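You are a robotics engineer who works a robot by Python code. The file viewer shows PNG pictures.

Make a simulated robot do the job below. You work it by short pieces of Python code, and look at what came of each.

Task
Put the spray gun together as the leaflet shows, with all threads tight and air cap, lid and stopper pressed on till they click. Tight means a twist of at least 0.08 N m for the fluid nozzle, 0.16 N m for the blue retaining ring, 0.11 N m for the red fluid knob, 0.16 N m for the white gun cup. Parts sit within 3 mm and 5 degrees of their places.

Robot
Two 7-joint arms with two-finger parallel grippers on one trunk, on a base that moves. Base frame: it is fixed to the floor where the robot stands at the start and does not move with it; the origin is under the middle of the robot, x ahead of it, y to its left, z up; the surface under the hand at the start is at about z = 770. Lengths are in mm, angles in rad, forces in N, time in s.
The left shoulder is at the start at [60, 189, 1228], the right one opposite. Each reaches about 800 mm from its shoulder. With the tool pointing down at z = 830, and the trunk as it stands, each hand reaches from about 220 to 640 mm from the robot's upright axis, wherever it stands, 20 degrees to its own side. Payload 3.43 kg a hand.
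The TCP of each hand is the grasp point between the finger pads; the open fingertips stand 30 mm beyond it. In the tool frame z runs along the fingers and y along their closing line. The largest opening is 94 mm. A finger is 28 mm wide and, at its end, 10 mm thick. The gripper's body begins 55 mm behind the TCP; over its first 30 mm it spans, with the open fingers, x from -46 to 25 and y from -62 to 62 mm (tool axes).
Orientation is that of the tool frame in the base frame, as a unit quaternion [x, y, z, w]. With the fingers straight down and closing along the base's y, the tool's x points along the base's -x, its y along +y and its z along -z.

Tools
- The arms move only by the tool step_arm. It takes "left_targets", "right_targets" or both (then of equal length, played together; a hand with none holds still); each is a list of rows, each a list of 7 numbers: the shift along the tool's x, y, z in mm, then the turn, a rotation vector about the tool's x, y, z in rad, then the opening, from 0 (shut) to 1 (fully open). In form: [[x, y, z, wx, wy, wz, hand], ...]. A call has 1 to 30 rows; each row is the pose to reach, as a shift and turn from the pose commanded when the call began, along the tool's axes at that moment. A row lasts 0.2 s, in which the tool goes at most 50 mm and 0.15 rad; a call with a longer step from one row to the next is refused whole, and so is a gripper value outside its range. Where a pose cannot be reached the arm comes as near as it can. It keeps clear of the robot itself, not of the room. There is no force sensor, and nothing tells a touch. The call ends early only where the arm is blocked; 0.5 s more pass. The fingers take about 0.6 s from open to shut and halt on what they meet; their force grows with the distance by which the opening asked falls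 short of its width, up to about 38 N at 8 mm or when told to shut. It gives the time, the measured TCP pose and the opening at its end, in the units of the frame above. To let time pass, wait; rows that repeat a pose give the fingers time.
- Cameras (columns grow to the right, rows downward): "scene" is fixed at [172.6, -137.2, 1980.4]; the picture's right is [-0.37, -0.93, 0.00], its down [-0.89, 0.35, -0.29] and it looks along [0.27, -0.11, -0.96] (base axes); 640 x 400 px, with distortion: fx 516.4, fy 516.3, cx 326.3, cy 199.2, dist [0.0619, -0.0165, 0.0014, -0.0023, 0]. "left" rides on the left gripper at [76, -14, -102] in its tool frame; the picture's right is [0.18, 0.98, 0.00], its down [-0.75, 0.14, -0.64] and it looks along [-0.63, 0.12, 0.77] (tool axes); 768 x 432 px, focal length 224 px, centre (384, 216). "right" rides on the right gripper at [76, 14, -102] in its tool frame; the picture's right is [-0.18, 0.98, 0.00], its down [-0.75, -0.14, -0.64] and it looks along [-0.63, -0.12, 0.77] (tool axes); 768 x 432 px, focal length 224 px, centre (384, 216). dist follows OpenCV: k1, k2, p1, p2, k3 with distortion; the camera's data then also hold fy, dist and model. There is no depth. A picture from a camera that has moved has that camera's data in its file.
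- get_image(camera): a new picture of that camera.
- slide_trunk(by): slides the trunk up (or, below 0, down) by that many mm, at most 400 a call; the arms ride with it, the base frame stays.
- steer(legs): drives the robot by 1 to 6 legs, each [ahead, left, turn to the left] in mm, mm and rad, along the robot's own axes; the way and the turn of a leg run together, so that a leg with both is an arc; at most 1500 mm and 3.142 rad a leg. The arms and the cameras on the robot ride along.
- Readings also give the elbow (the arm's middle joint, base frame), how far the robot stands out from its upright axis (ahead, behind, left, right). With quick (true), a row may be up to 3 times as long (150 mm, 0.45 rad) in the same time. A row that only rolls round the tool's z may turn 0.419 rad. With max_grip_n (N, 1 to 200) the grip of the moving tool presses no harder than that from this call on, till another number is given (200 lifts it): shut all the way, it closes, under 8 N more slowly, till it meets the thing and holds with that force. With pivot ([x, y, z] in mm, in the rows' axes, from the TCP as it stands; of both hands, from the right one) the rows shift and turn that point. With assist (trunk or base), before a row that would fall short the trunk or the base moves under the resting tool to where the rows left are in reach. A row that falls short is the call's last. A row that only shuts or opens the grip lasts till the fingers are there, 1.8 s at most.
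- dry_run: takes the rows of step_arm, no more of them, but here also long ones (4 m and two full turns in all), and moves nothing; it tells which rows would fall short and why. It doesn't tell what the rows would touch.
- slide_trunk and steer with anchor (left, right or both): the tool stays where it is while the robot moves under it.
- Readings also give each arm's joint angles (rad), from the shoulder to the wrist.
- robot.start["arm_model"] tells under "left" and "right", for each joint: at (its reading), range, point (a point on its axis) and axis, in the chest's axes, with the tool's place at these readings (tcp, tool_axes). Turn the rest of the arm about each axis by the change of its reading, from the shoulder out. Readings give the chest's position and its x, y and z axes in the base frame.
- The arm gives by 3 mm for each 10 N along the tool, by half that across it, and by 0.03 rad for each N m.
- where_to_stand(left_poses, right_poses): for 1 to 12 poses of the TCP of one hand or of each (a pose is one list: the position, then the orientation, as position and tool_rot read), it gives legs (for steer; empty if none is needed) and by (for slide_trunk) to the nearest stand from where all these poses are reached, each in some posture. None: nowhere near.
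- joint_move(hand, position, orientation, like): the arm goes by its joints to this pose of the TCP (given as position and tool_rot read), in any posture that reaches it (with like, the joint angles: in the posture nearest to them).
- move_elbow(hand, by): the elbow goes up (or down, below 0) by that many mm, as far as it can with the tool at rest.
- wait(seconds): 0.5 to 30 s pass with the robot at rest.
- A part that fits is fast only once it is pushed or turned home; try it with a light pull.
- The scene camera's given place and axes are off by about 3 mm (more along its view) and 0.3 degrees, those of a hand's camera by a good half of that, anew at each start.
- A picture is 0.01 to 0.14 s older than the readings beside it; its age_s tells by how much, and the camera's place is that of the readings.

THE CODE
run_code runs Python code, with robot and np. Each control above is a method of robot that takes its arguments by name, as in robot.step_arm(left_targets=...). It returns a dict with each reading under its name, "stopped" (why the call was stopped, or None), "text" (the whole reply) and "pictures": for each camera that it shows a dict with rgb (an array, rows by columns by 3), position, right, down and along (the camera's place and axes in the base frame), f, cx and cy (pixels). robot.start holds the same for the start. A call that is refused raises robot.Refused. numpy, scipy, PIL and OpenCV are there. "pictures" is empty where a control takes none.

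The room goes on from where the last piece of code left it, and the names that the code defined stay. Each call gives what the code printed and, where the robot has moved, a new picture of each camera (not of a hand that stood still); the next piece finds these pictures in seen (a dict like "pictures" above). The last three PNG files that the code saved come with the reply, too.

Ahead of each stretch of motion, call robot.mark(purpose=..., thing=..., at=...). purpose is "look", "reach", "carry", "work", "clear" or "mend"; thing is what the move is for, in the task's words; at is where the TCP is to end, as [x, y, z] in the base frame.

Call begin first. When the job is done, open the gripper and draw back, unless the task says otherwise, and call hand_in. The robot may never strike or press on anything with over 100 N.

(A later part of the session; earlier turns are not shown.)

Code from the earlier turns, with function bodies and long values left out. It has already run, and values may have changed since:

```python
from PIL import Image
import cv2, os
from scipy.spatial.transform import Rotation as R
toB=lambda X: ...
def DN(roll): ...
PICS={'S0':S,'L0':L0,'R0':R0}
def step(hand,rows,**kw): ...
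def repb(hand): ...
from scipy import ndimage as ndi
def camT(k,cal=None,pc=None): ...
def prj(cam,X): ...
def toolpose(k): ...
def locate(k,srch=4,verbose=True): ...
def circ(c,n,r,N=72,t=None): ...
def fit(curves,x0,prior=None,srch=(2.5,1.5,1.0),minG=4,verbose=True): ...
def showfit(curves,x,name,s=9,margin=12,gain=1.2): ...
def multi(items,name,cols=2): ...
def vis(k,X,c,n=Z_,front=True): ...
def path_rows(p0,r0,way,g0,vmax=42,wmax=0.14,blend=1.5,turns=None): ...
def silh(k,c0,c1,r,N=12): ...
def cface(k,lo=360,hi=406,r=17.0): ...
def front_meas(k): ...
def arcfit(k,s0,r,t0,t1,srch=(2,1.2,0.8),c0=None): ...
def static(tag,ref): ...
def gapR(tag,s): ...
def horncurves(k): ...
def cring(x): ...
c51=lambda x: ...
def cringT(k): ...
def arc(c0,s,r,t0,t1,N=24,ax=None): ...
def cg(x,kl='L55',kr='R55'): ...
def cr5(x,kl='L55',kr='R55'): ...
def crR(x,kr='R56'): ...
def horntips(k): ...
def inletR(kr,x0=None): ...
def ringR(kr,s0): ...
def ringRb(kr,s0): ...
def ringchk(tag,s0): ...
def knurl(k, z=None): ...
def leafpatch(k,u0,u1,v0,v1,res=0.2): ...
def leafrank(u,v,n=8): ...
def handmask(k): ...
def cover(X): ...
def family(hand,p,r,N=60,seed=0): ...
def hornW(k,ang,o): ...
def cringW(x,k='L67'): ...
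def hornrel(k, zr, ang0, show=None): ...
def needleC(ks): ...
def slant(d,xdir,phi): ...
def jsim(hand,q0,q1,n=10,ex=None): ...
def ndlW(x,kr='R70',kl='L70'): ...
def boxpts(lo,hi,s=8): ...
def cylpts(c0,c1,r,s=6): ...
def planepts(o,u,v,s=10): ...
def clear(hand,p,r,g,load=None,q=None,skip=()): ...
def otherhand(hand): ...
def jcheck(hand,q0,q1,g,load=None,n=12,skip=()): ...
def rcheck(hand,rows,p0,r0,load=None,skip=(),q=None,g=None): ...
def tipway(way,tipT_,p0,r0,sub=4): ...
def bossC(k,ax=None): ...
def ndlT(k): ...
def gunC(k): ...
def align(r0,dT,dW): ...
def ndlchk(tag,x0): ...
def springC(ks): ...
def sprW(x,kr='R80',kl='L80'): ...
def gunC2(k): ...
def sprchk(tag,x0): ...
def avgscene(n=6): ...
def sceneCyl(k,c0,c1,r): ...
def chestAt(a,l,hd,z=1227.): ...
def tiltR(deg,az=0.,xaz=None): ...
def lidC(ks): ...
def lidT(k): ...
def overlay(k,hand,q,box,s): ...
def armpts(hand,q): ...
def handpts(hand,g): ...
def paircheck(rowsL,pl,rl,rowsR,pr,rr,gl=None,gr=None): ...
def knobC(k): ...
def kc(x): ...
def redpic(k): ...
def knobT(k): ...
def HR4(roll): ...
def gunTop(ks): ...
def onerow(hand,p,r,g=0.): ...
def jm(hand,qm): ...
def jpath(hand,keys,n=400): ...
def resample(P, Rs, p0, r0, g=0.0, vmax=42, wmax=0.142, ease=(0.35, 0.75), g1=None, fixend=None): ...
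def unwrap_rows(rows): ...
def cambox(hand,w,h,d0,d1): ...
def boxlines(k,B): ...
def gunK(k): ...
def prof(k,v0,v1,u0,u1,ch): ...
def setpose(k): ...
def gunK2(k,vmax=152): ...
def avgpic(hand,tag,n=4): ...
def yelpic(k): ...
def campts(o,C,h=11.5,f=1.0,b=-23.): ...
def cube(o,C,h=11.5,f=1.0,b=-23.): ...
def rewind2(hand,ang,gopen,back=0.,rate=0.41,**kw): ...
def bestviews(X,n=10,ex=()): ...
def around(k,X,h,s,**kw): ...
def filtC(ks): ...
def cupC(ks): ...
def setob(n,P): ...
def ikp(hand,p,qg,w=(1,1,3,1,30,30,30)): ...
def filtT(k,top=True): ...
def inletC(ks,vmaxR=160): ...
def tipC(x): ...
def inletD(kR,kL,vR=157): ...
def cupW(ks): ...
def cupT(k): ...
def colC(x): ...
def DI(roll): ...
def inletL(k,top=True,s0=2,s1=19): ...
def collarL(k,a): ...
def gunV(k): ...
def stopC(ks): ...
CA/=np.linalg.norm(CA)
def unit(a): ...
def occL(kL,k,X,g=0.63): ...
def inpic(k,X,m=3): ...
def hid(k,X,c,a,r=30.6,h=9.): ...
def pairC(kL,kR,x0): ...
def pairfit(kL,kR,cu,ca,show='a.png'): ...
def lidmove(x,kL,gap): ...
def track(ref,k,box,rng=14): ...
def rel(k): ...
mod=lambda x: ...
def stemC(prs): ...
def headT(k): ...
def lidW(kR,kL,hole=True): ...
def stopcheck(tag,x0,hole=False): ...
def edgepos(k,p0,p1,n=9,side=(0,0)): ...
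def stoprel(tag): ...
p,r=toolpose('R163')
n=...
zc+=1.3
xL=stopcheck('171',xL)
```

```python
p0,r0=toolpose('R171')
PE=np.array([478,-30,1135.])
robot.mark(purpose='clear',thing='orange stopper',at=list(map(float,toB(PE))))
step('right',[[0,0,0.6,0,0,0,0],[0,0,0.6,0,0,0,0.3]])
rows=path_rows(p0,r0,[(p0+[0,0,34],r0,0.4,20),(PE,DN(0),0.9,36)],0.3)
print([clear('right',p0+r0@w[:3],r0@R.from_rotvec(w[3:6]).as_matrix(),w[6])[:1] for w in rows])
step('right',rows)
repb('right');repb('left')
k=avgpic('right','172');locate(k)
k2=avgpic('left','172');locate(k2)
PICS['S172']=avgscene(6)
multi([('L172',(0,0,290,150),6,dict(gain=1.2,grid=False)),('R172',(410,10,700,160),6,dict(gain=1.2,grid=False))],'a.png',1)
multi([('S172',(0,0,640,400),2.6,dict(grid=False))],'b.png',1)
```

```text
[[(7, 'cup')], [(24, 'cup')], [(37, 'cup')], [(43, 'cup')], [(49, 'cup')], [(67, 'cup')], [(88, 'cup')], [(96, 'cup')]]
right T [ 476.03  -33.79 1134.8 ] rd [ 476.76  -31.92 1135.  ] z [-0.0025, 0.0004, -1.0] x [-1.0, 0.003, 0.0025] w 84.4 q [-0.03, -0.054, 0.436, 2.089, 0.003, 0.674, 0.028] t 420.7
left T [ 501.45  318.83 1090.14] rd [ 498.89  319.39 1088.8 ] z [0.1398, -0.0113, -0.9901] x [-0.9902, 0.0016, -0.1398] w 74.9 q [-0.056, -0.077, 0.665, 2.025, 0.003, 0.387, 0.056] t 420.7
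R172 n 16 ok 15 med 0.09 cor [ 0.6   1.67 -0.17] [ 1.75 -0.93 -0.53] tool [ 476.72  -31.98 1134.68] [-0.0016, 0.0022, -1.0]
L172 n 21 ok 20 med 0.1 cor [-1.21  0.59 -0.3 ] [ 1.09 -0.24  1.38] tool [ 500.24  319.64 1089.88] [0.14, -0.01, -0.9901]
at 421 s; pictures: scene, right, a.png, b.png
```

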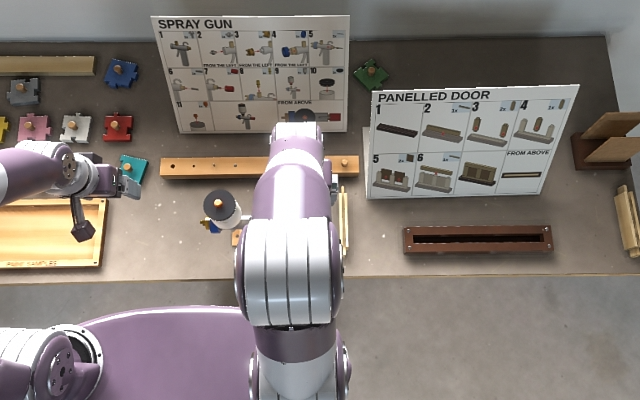

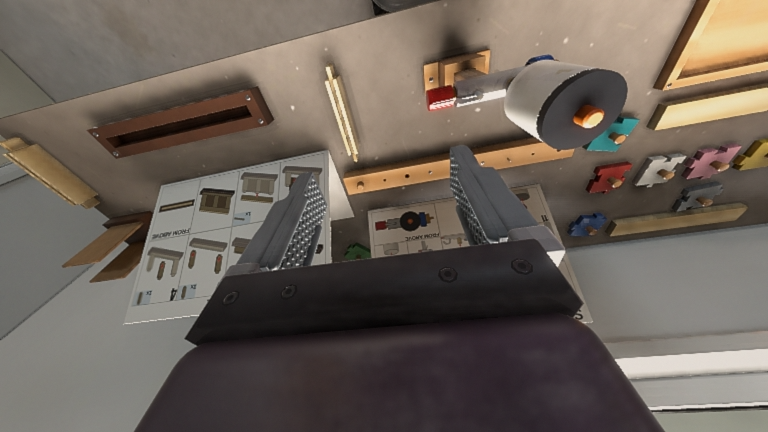

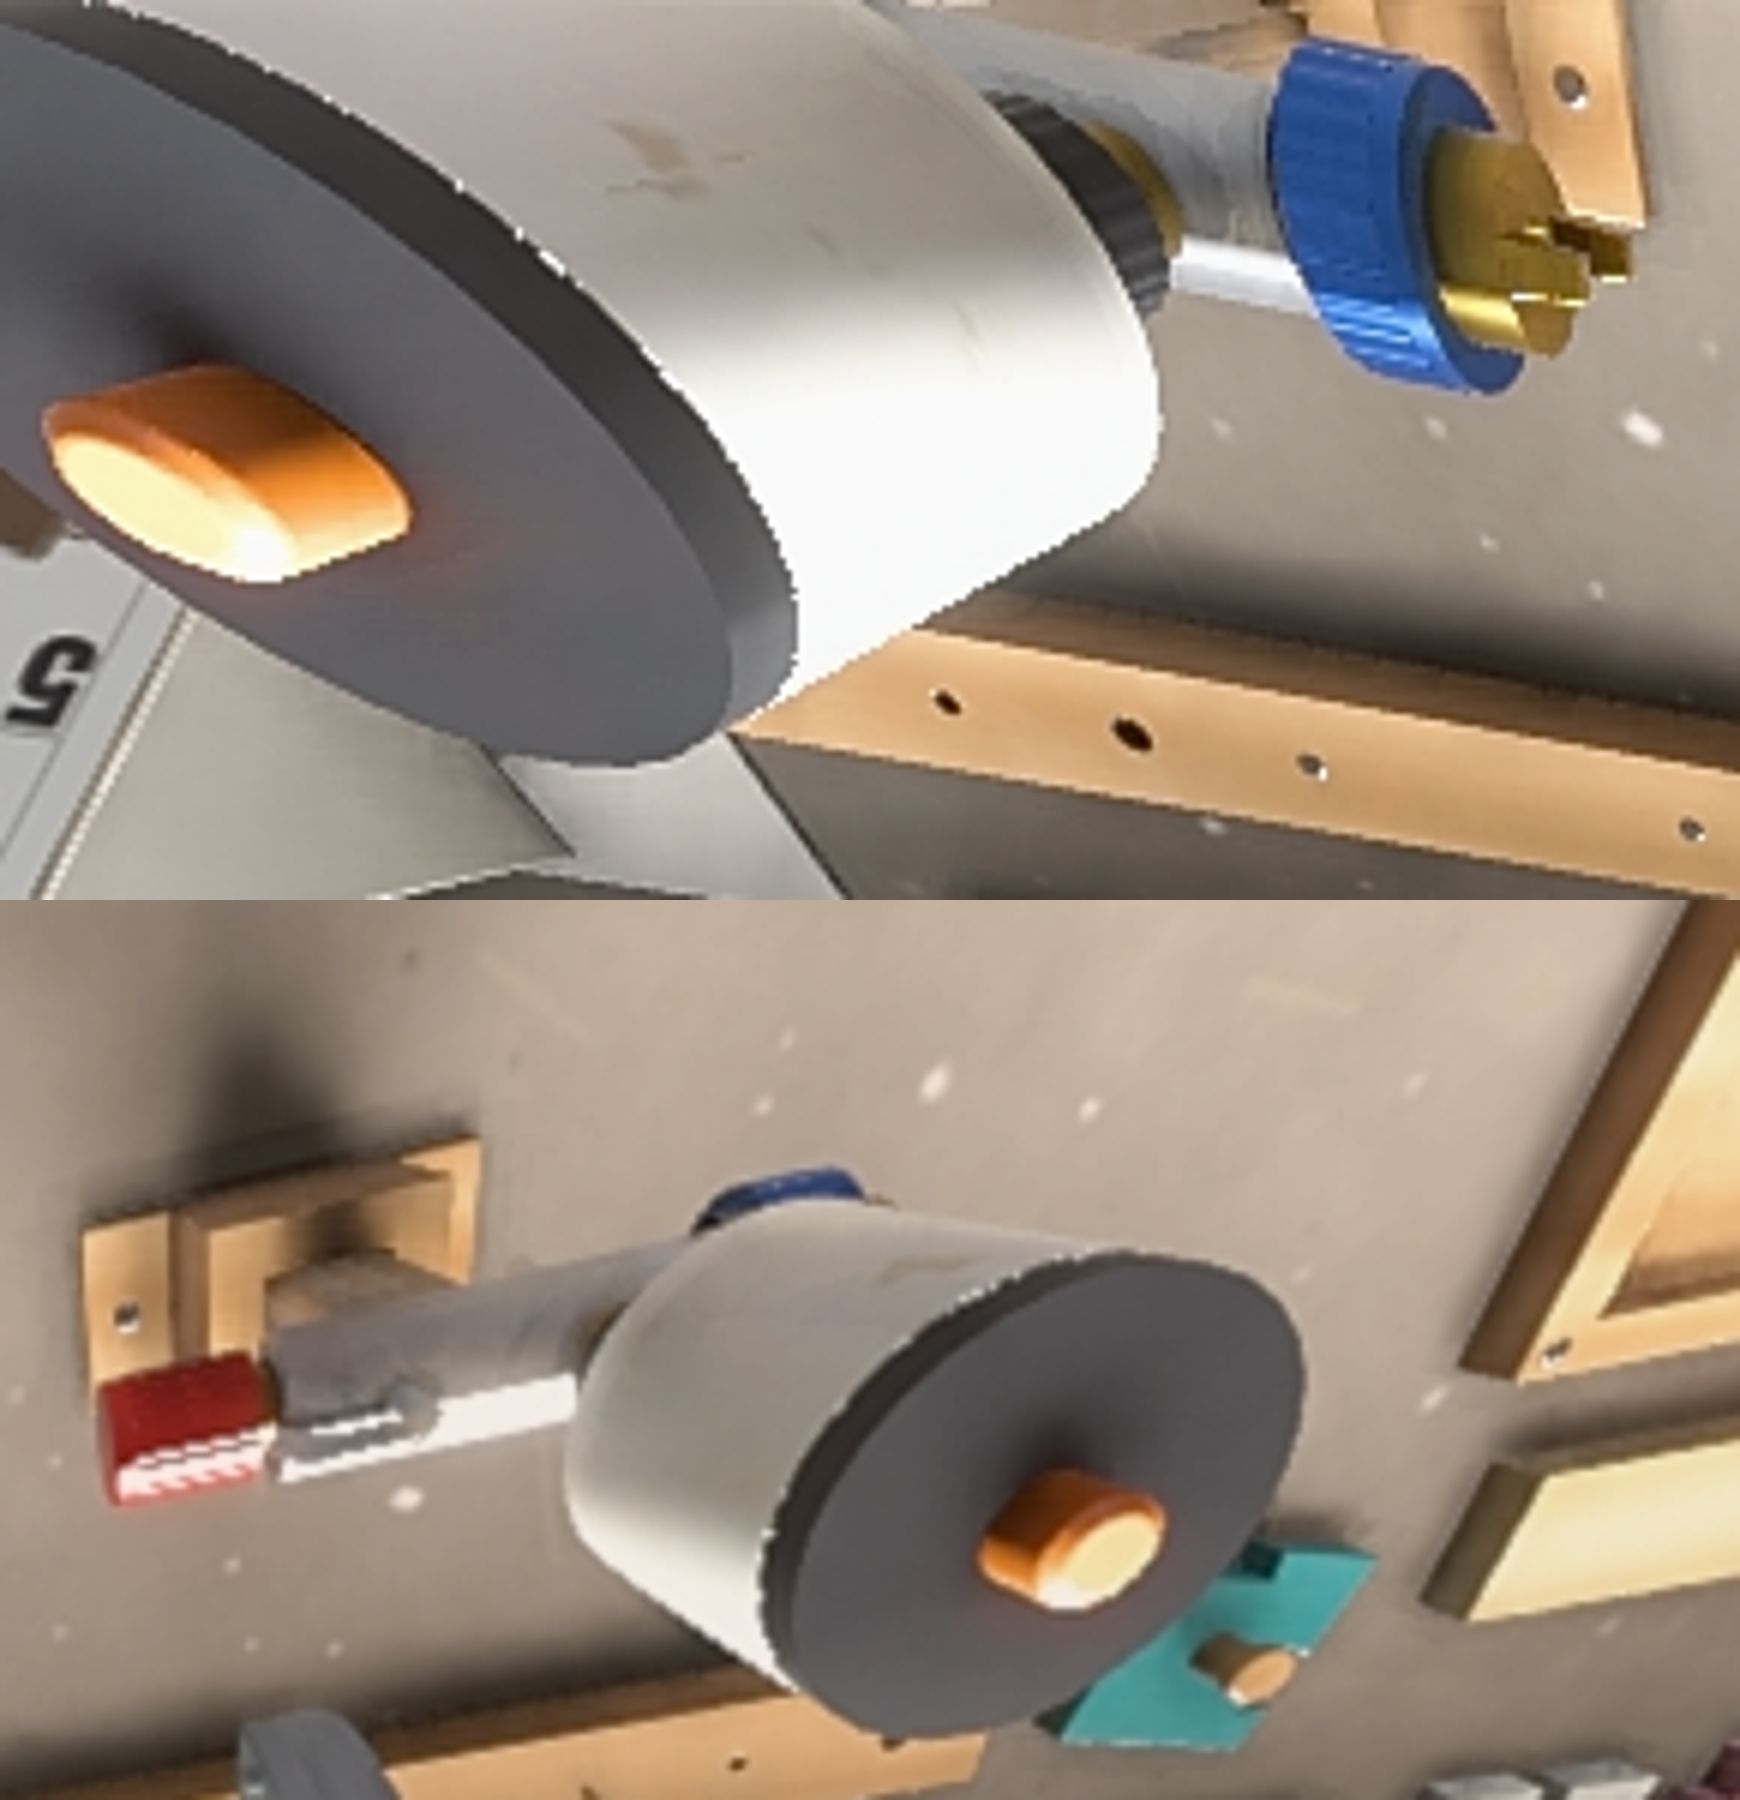

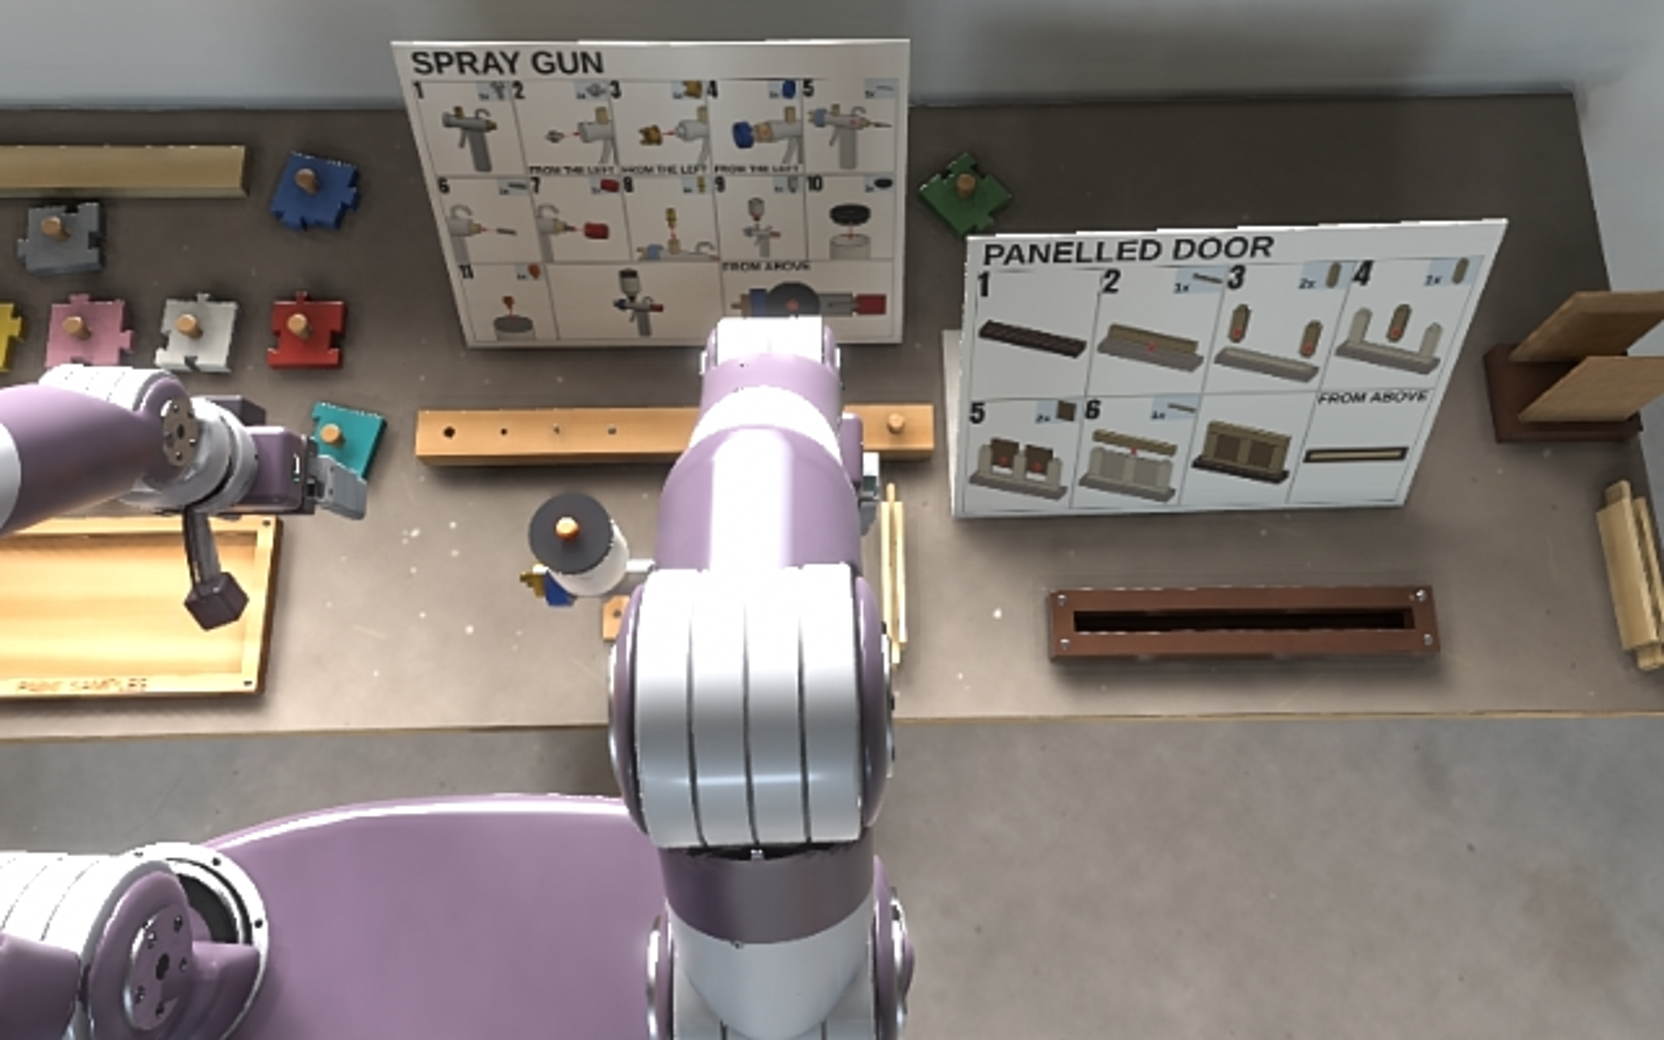

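```python
kR,kL='R172','L172'
def finC(x):
    li=np.array(x[:3]);la=unit([x[3],x[4],1]);out=[];sb=li+la*x[5]+[x[6],x[7],0]
    for k in (kR,kL):
        Xt=circ(li,la,30,120);out.append((k,None,Xt,inpic(k,Xt)&((k==kR)|(prj(k,Xt)[:,0]>60)|vis(k,Xt,li,la))))
        Xs=circ(sb,la,x[8],48);out.append((k,None,Xs,vis(k,Xs,sb,la)))
        out+=[(k,None,X) for X in silh(k,sb+la*1,sb+la*8,x[8],8)]
    return out
x=fit(finC,[483,129.7,1045.8,0,0.015,0,0,0,6.55],prior=[2,2,1,0.01,0.01,2,1,1,0.3],srch=(4,3,2,1.2,0.8));print('stopper above lid %.2f, off centre %.2f %.2f'%tuple(x[5:8]))
showfit(finC,x,'a.png',s=6)
multi([('L172',(225,15,285,70),14,dict(gain=1.3)),('S172',(195,205,225,240),22,dict(gain=1.0))],'b.png',2)
Sk=[k for k in PICS if k[0]=='S' and k[1:].isdigit()];print(Sk[:5])
s0=robot.start['pictures']['scene'];PICS['Sst']=dict(s0,hand='scene')
# warp the start picture onto the last one by the bench plane
U,V=np.meshgrid(np.arange(640),np.arange(400));o,C,pp=camT('S172')
und=cv2.undistortPoints(np.stack([U,V],-1).reshape(-1,1,2).astype(np.float32),np.array([[pp['f'],0,pp['cx']-0.5],[0,pp['f'],pp['cy']-0.5],[0,0,1]]),np.array(pp['dist'])).reshape(-1,2)
D=np.c_[und,np.ones(len(und))]@C.T;X=o+D*((780-o[2])/D[:,2])[:,None]
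uv=prj('Sst',X).reshape(400,640,2).astype(np.float32);W=cv2.remap(s0['rgb'],uv[...,0],uv[...,1],cv2.INTER_CUBIC)
Image.fromarray(np.vstack([W[:300],PICS['S172']['rgb'][:300]])).resize((1600,1500),Image.BICUBIC).save('c.png')
```

```text
fit [ 484.05  129.75 1045.45    0.      0.02    0.61    0.08    0.17    7.04] n [112, 23, 8, 8, 64, 23, 8, 8] rms px 0.2 sd [0.03 0.03 0.04 0.   0.   0.08 0.04 0.05 0.02]
stopper above lid 0.61, off centre 0.08 0.17
['S0', 'S1', 'S2', 'S3', 'S4']
at 421 s; pictures: a.png, b.png, c.png
```

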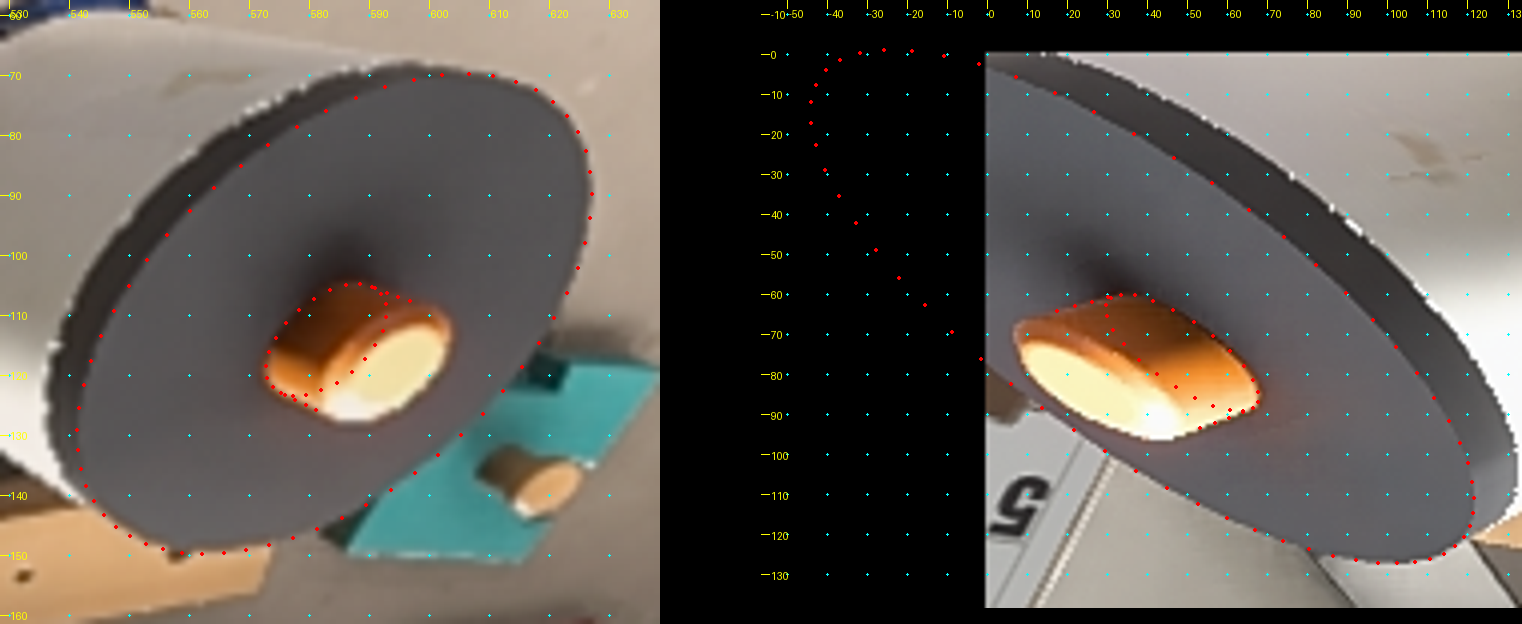

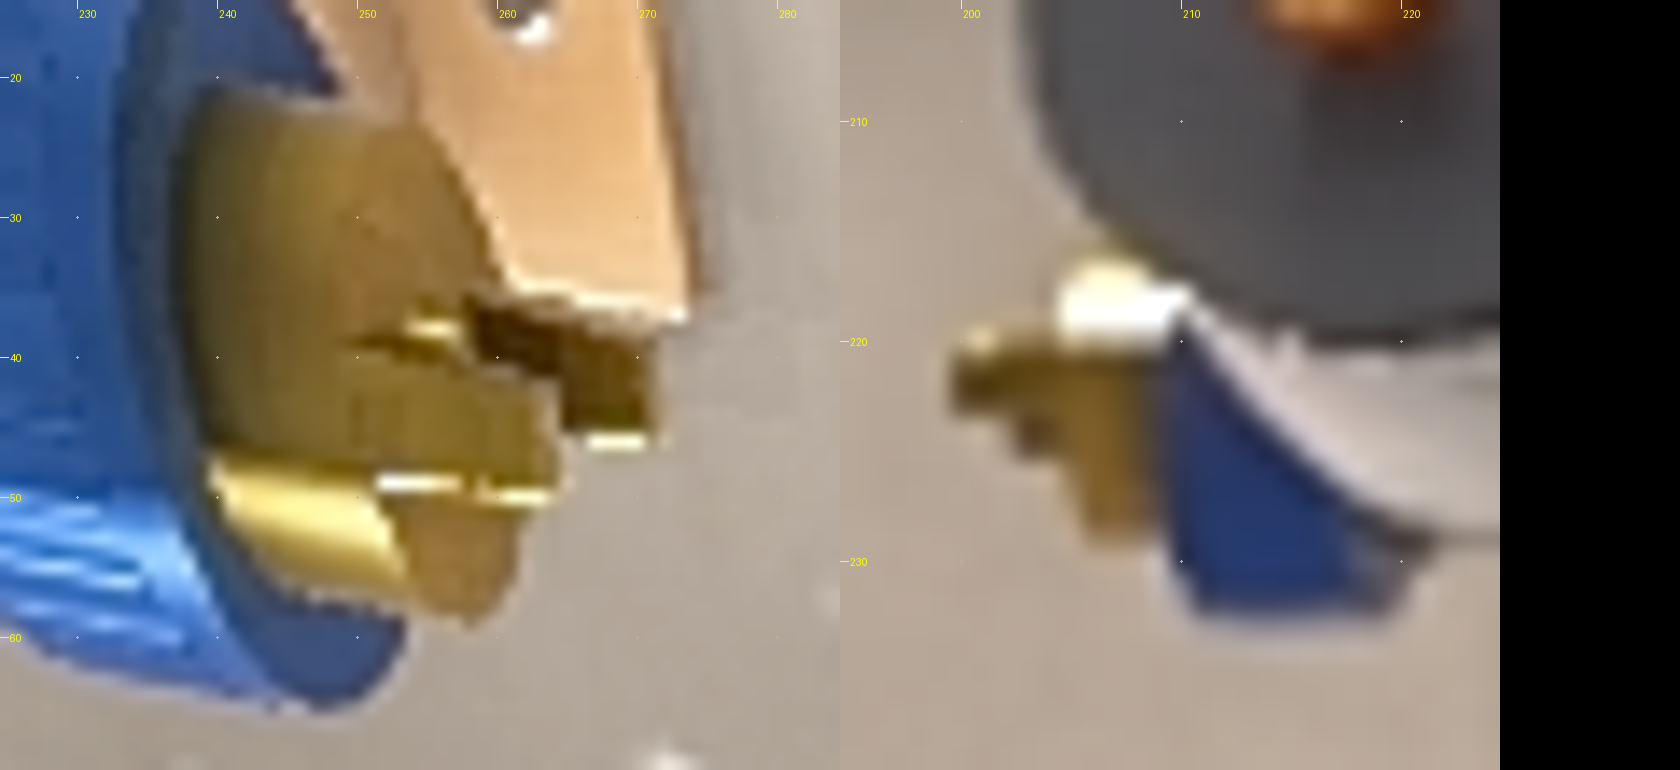

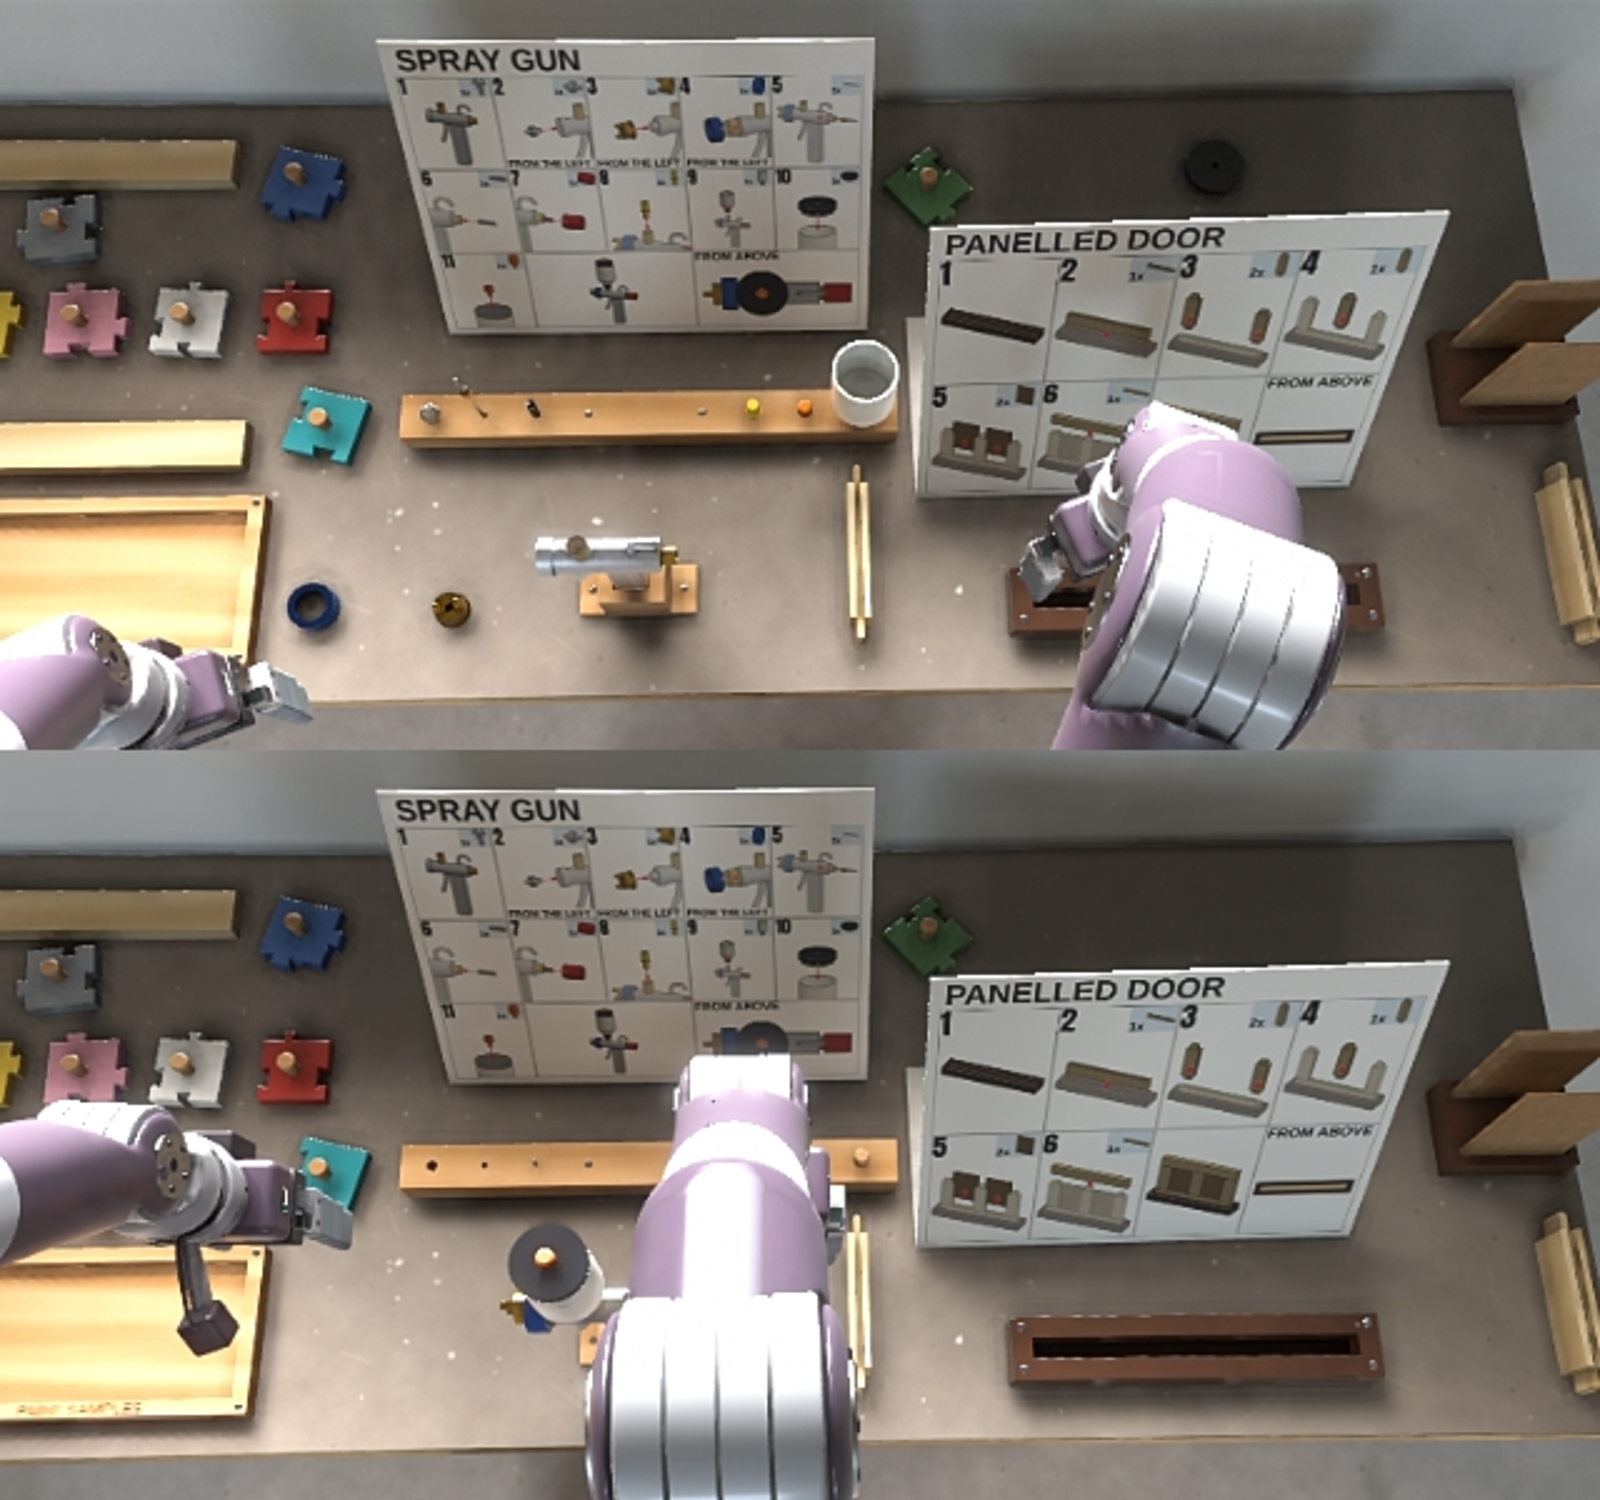

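```python
from PIL import Image
for cam in ["scene","left","right"]:
    r = robot.get_image(camera=cam)
    p = r["pictures"][cam]
    im = Image.fromarray(p["rgb"])
    im = im.resize((im.width*2, im.height*2), Image.LANCZOS)
    im.save(f"final_{cam}.png")
print(r["text"][:1500])
```

```text
taken
at 421 s; pictures: final_scene.png, final_left.png, final_right.png
```

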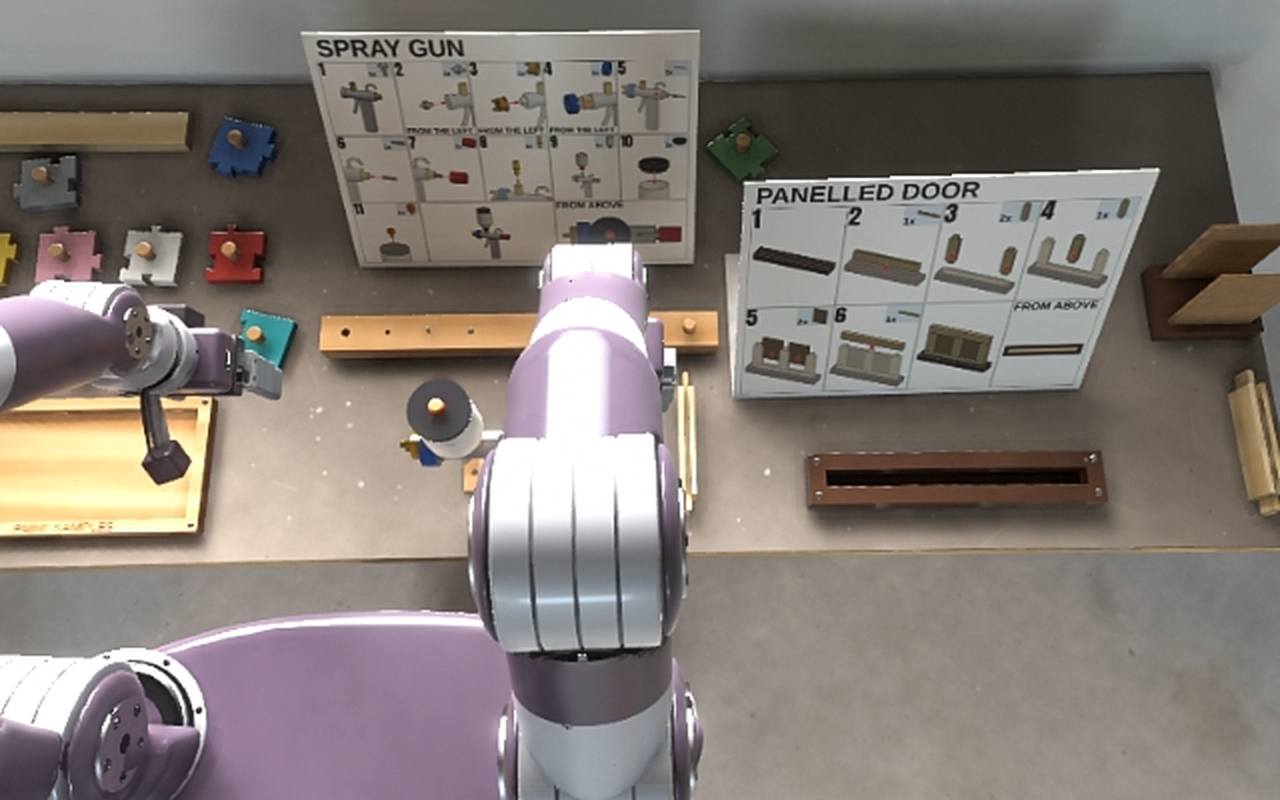

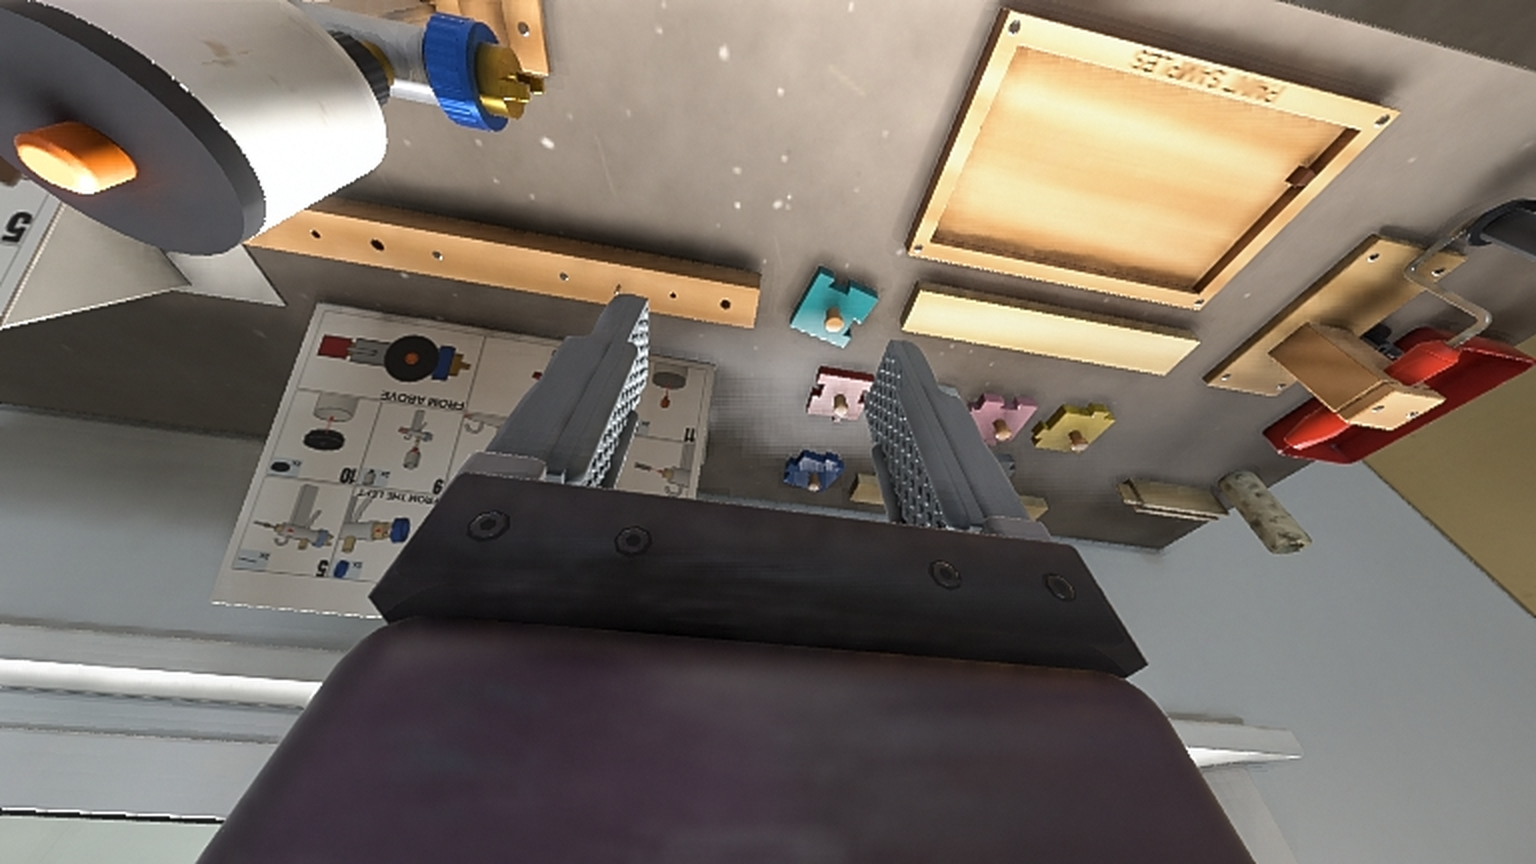

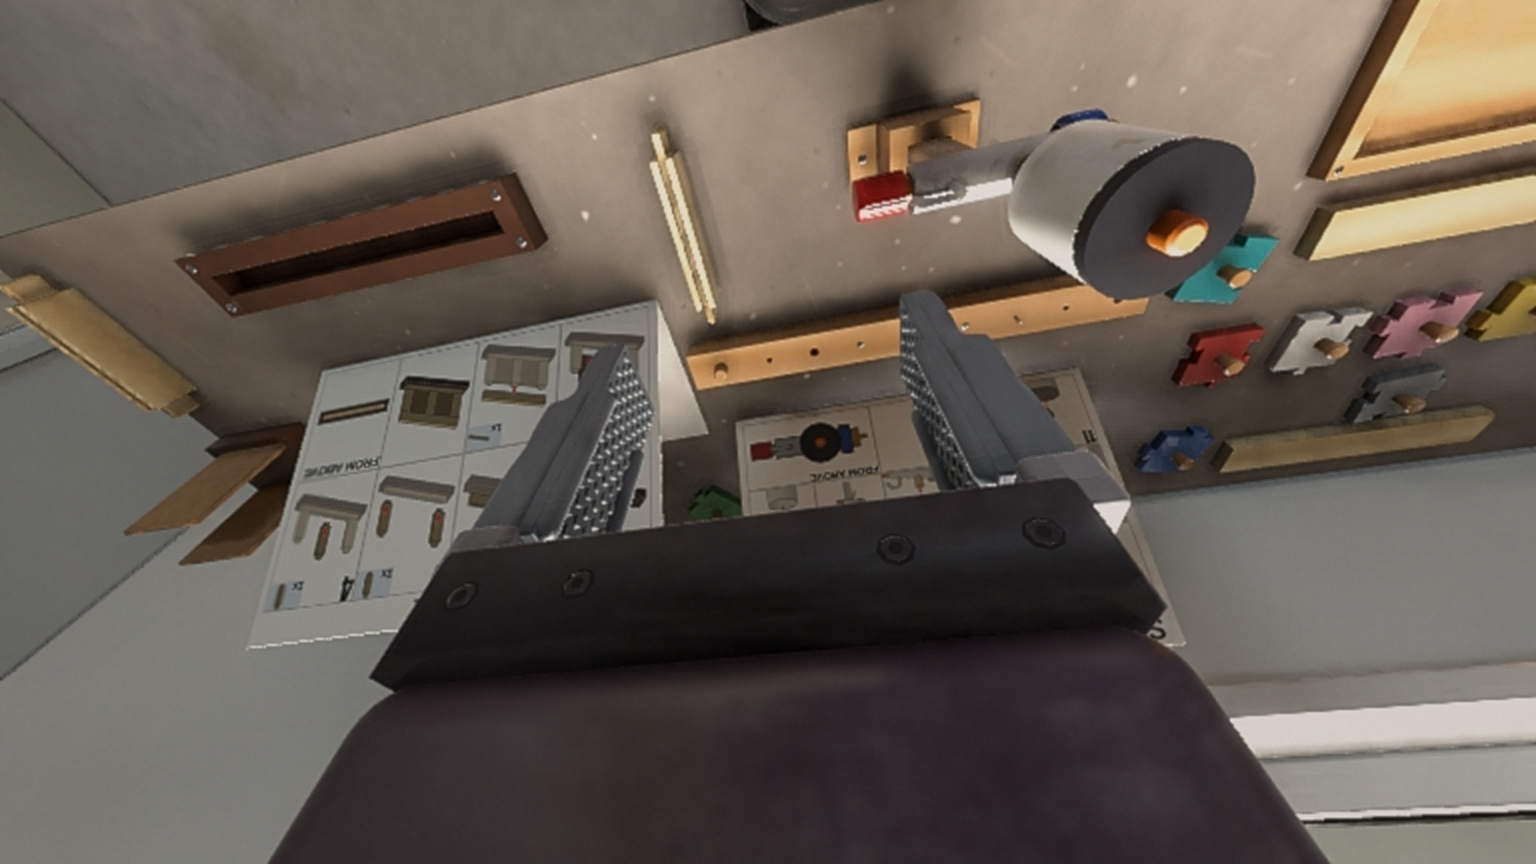

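Request:
hand_in()

```text
Handed in.
```

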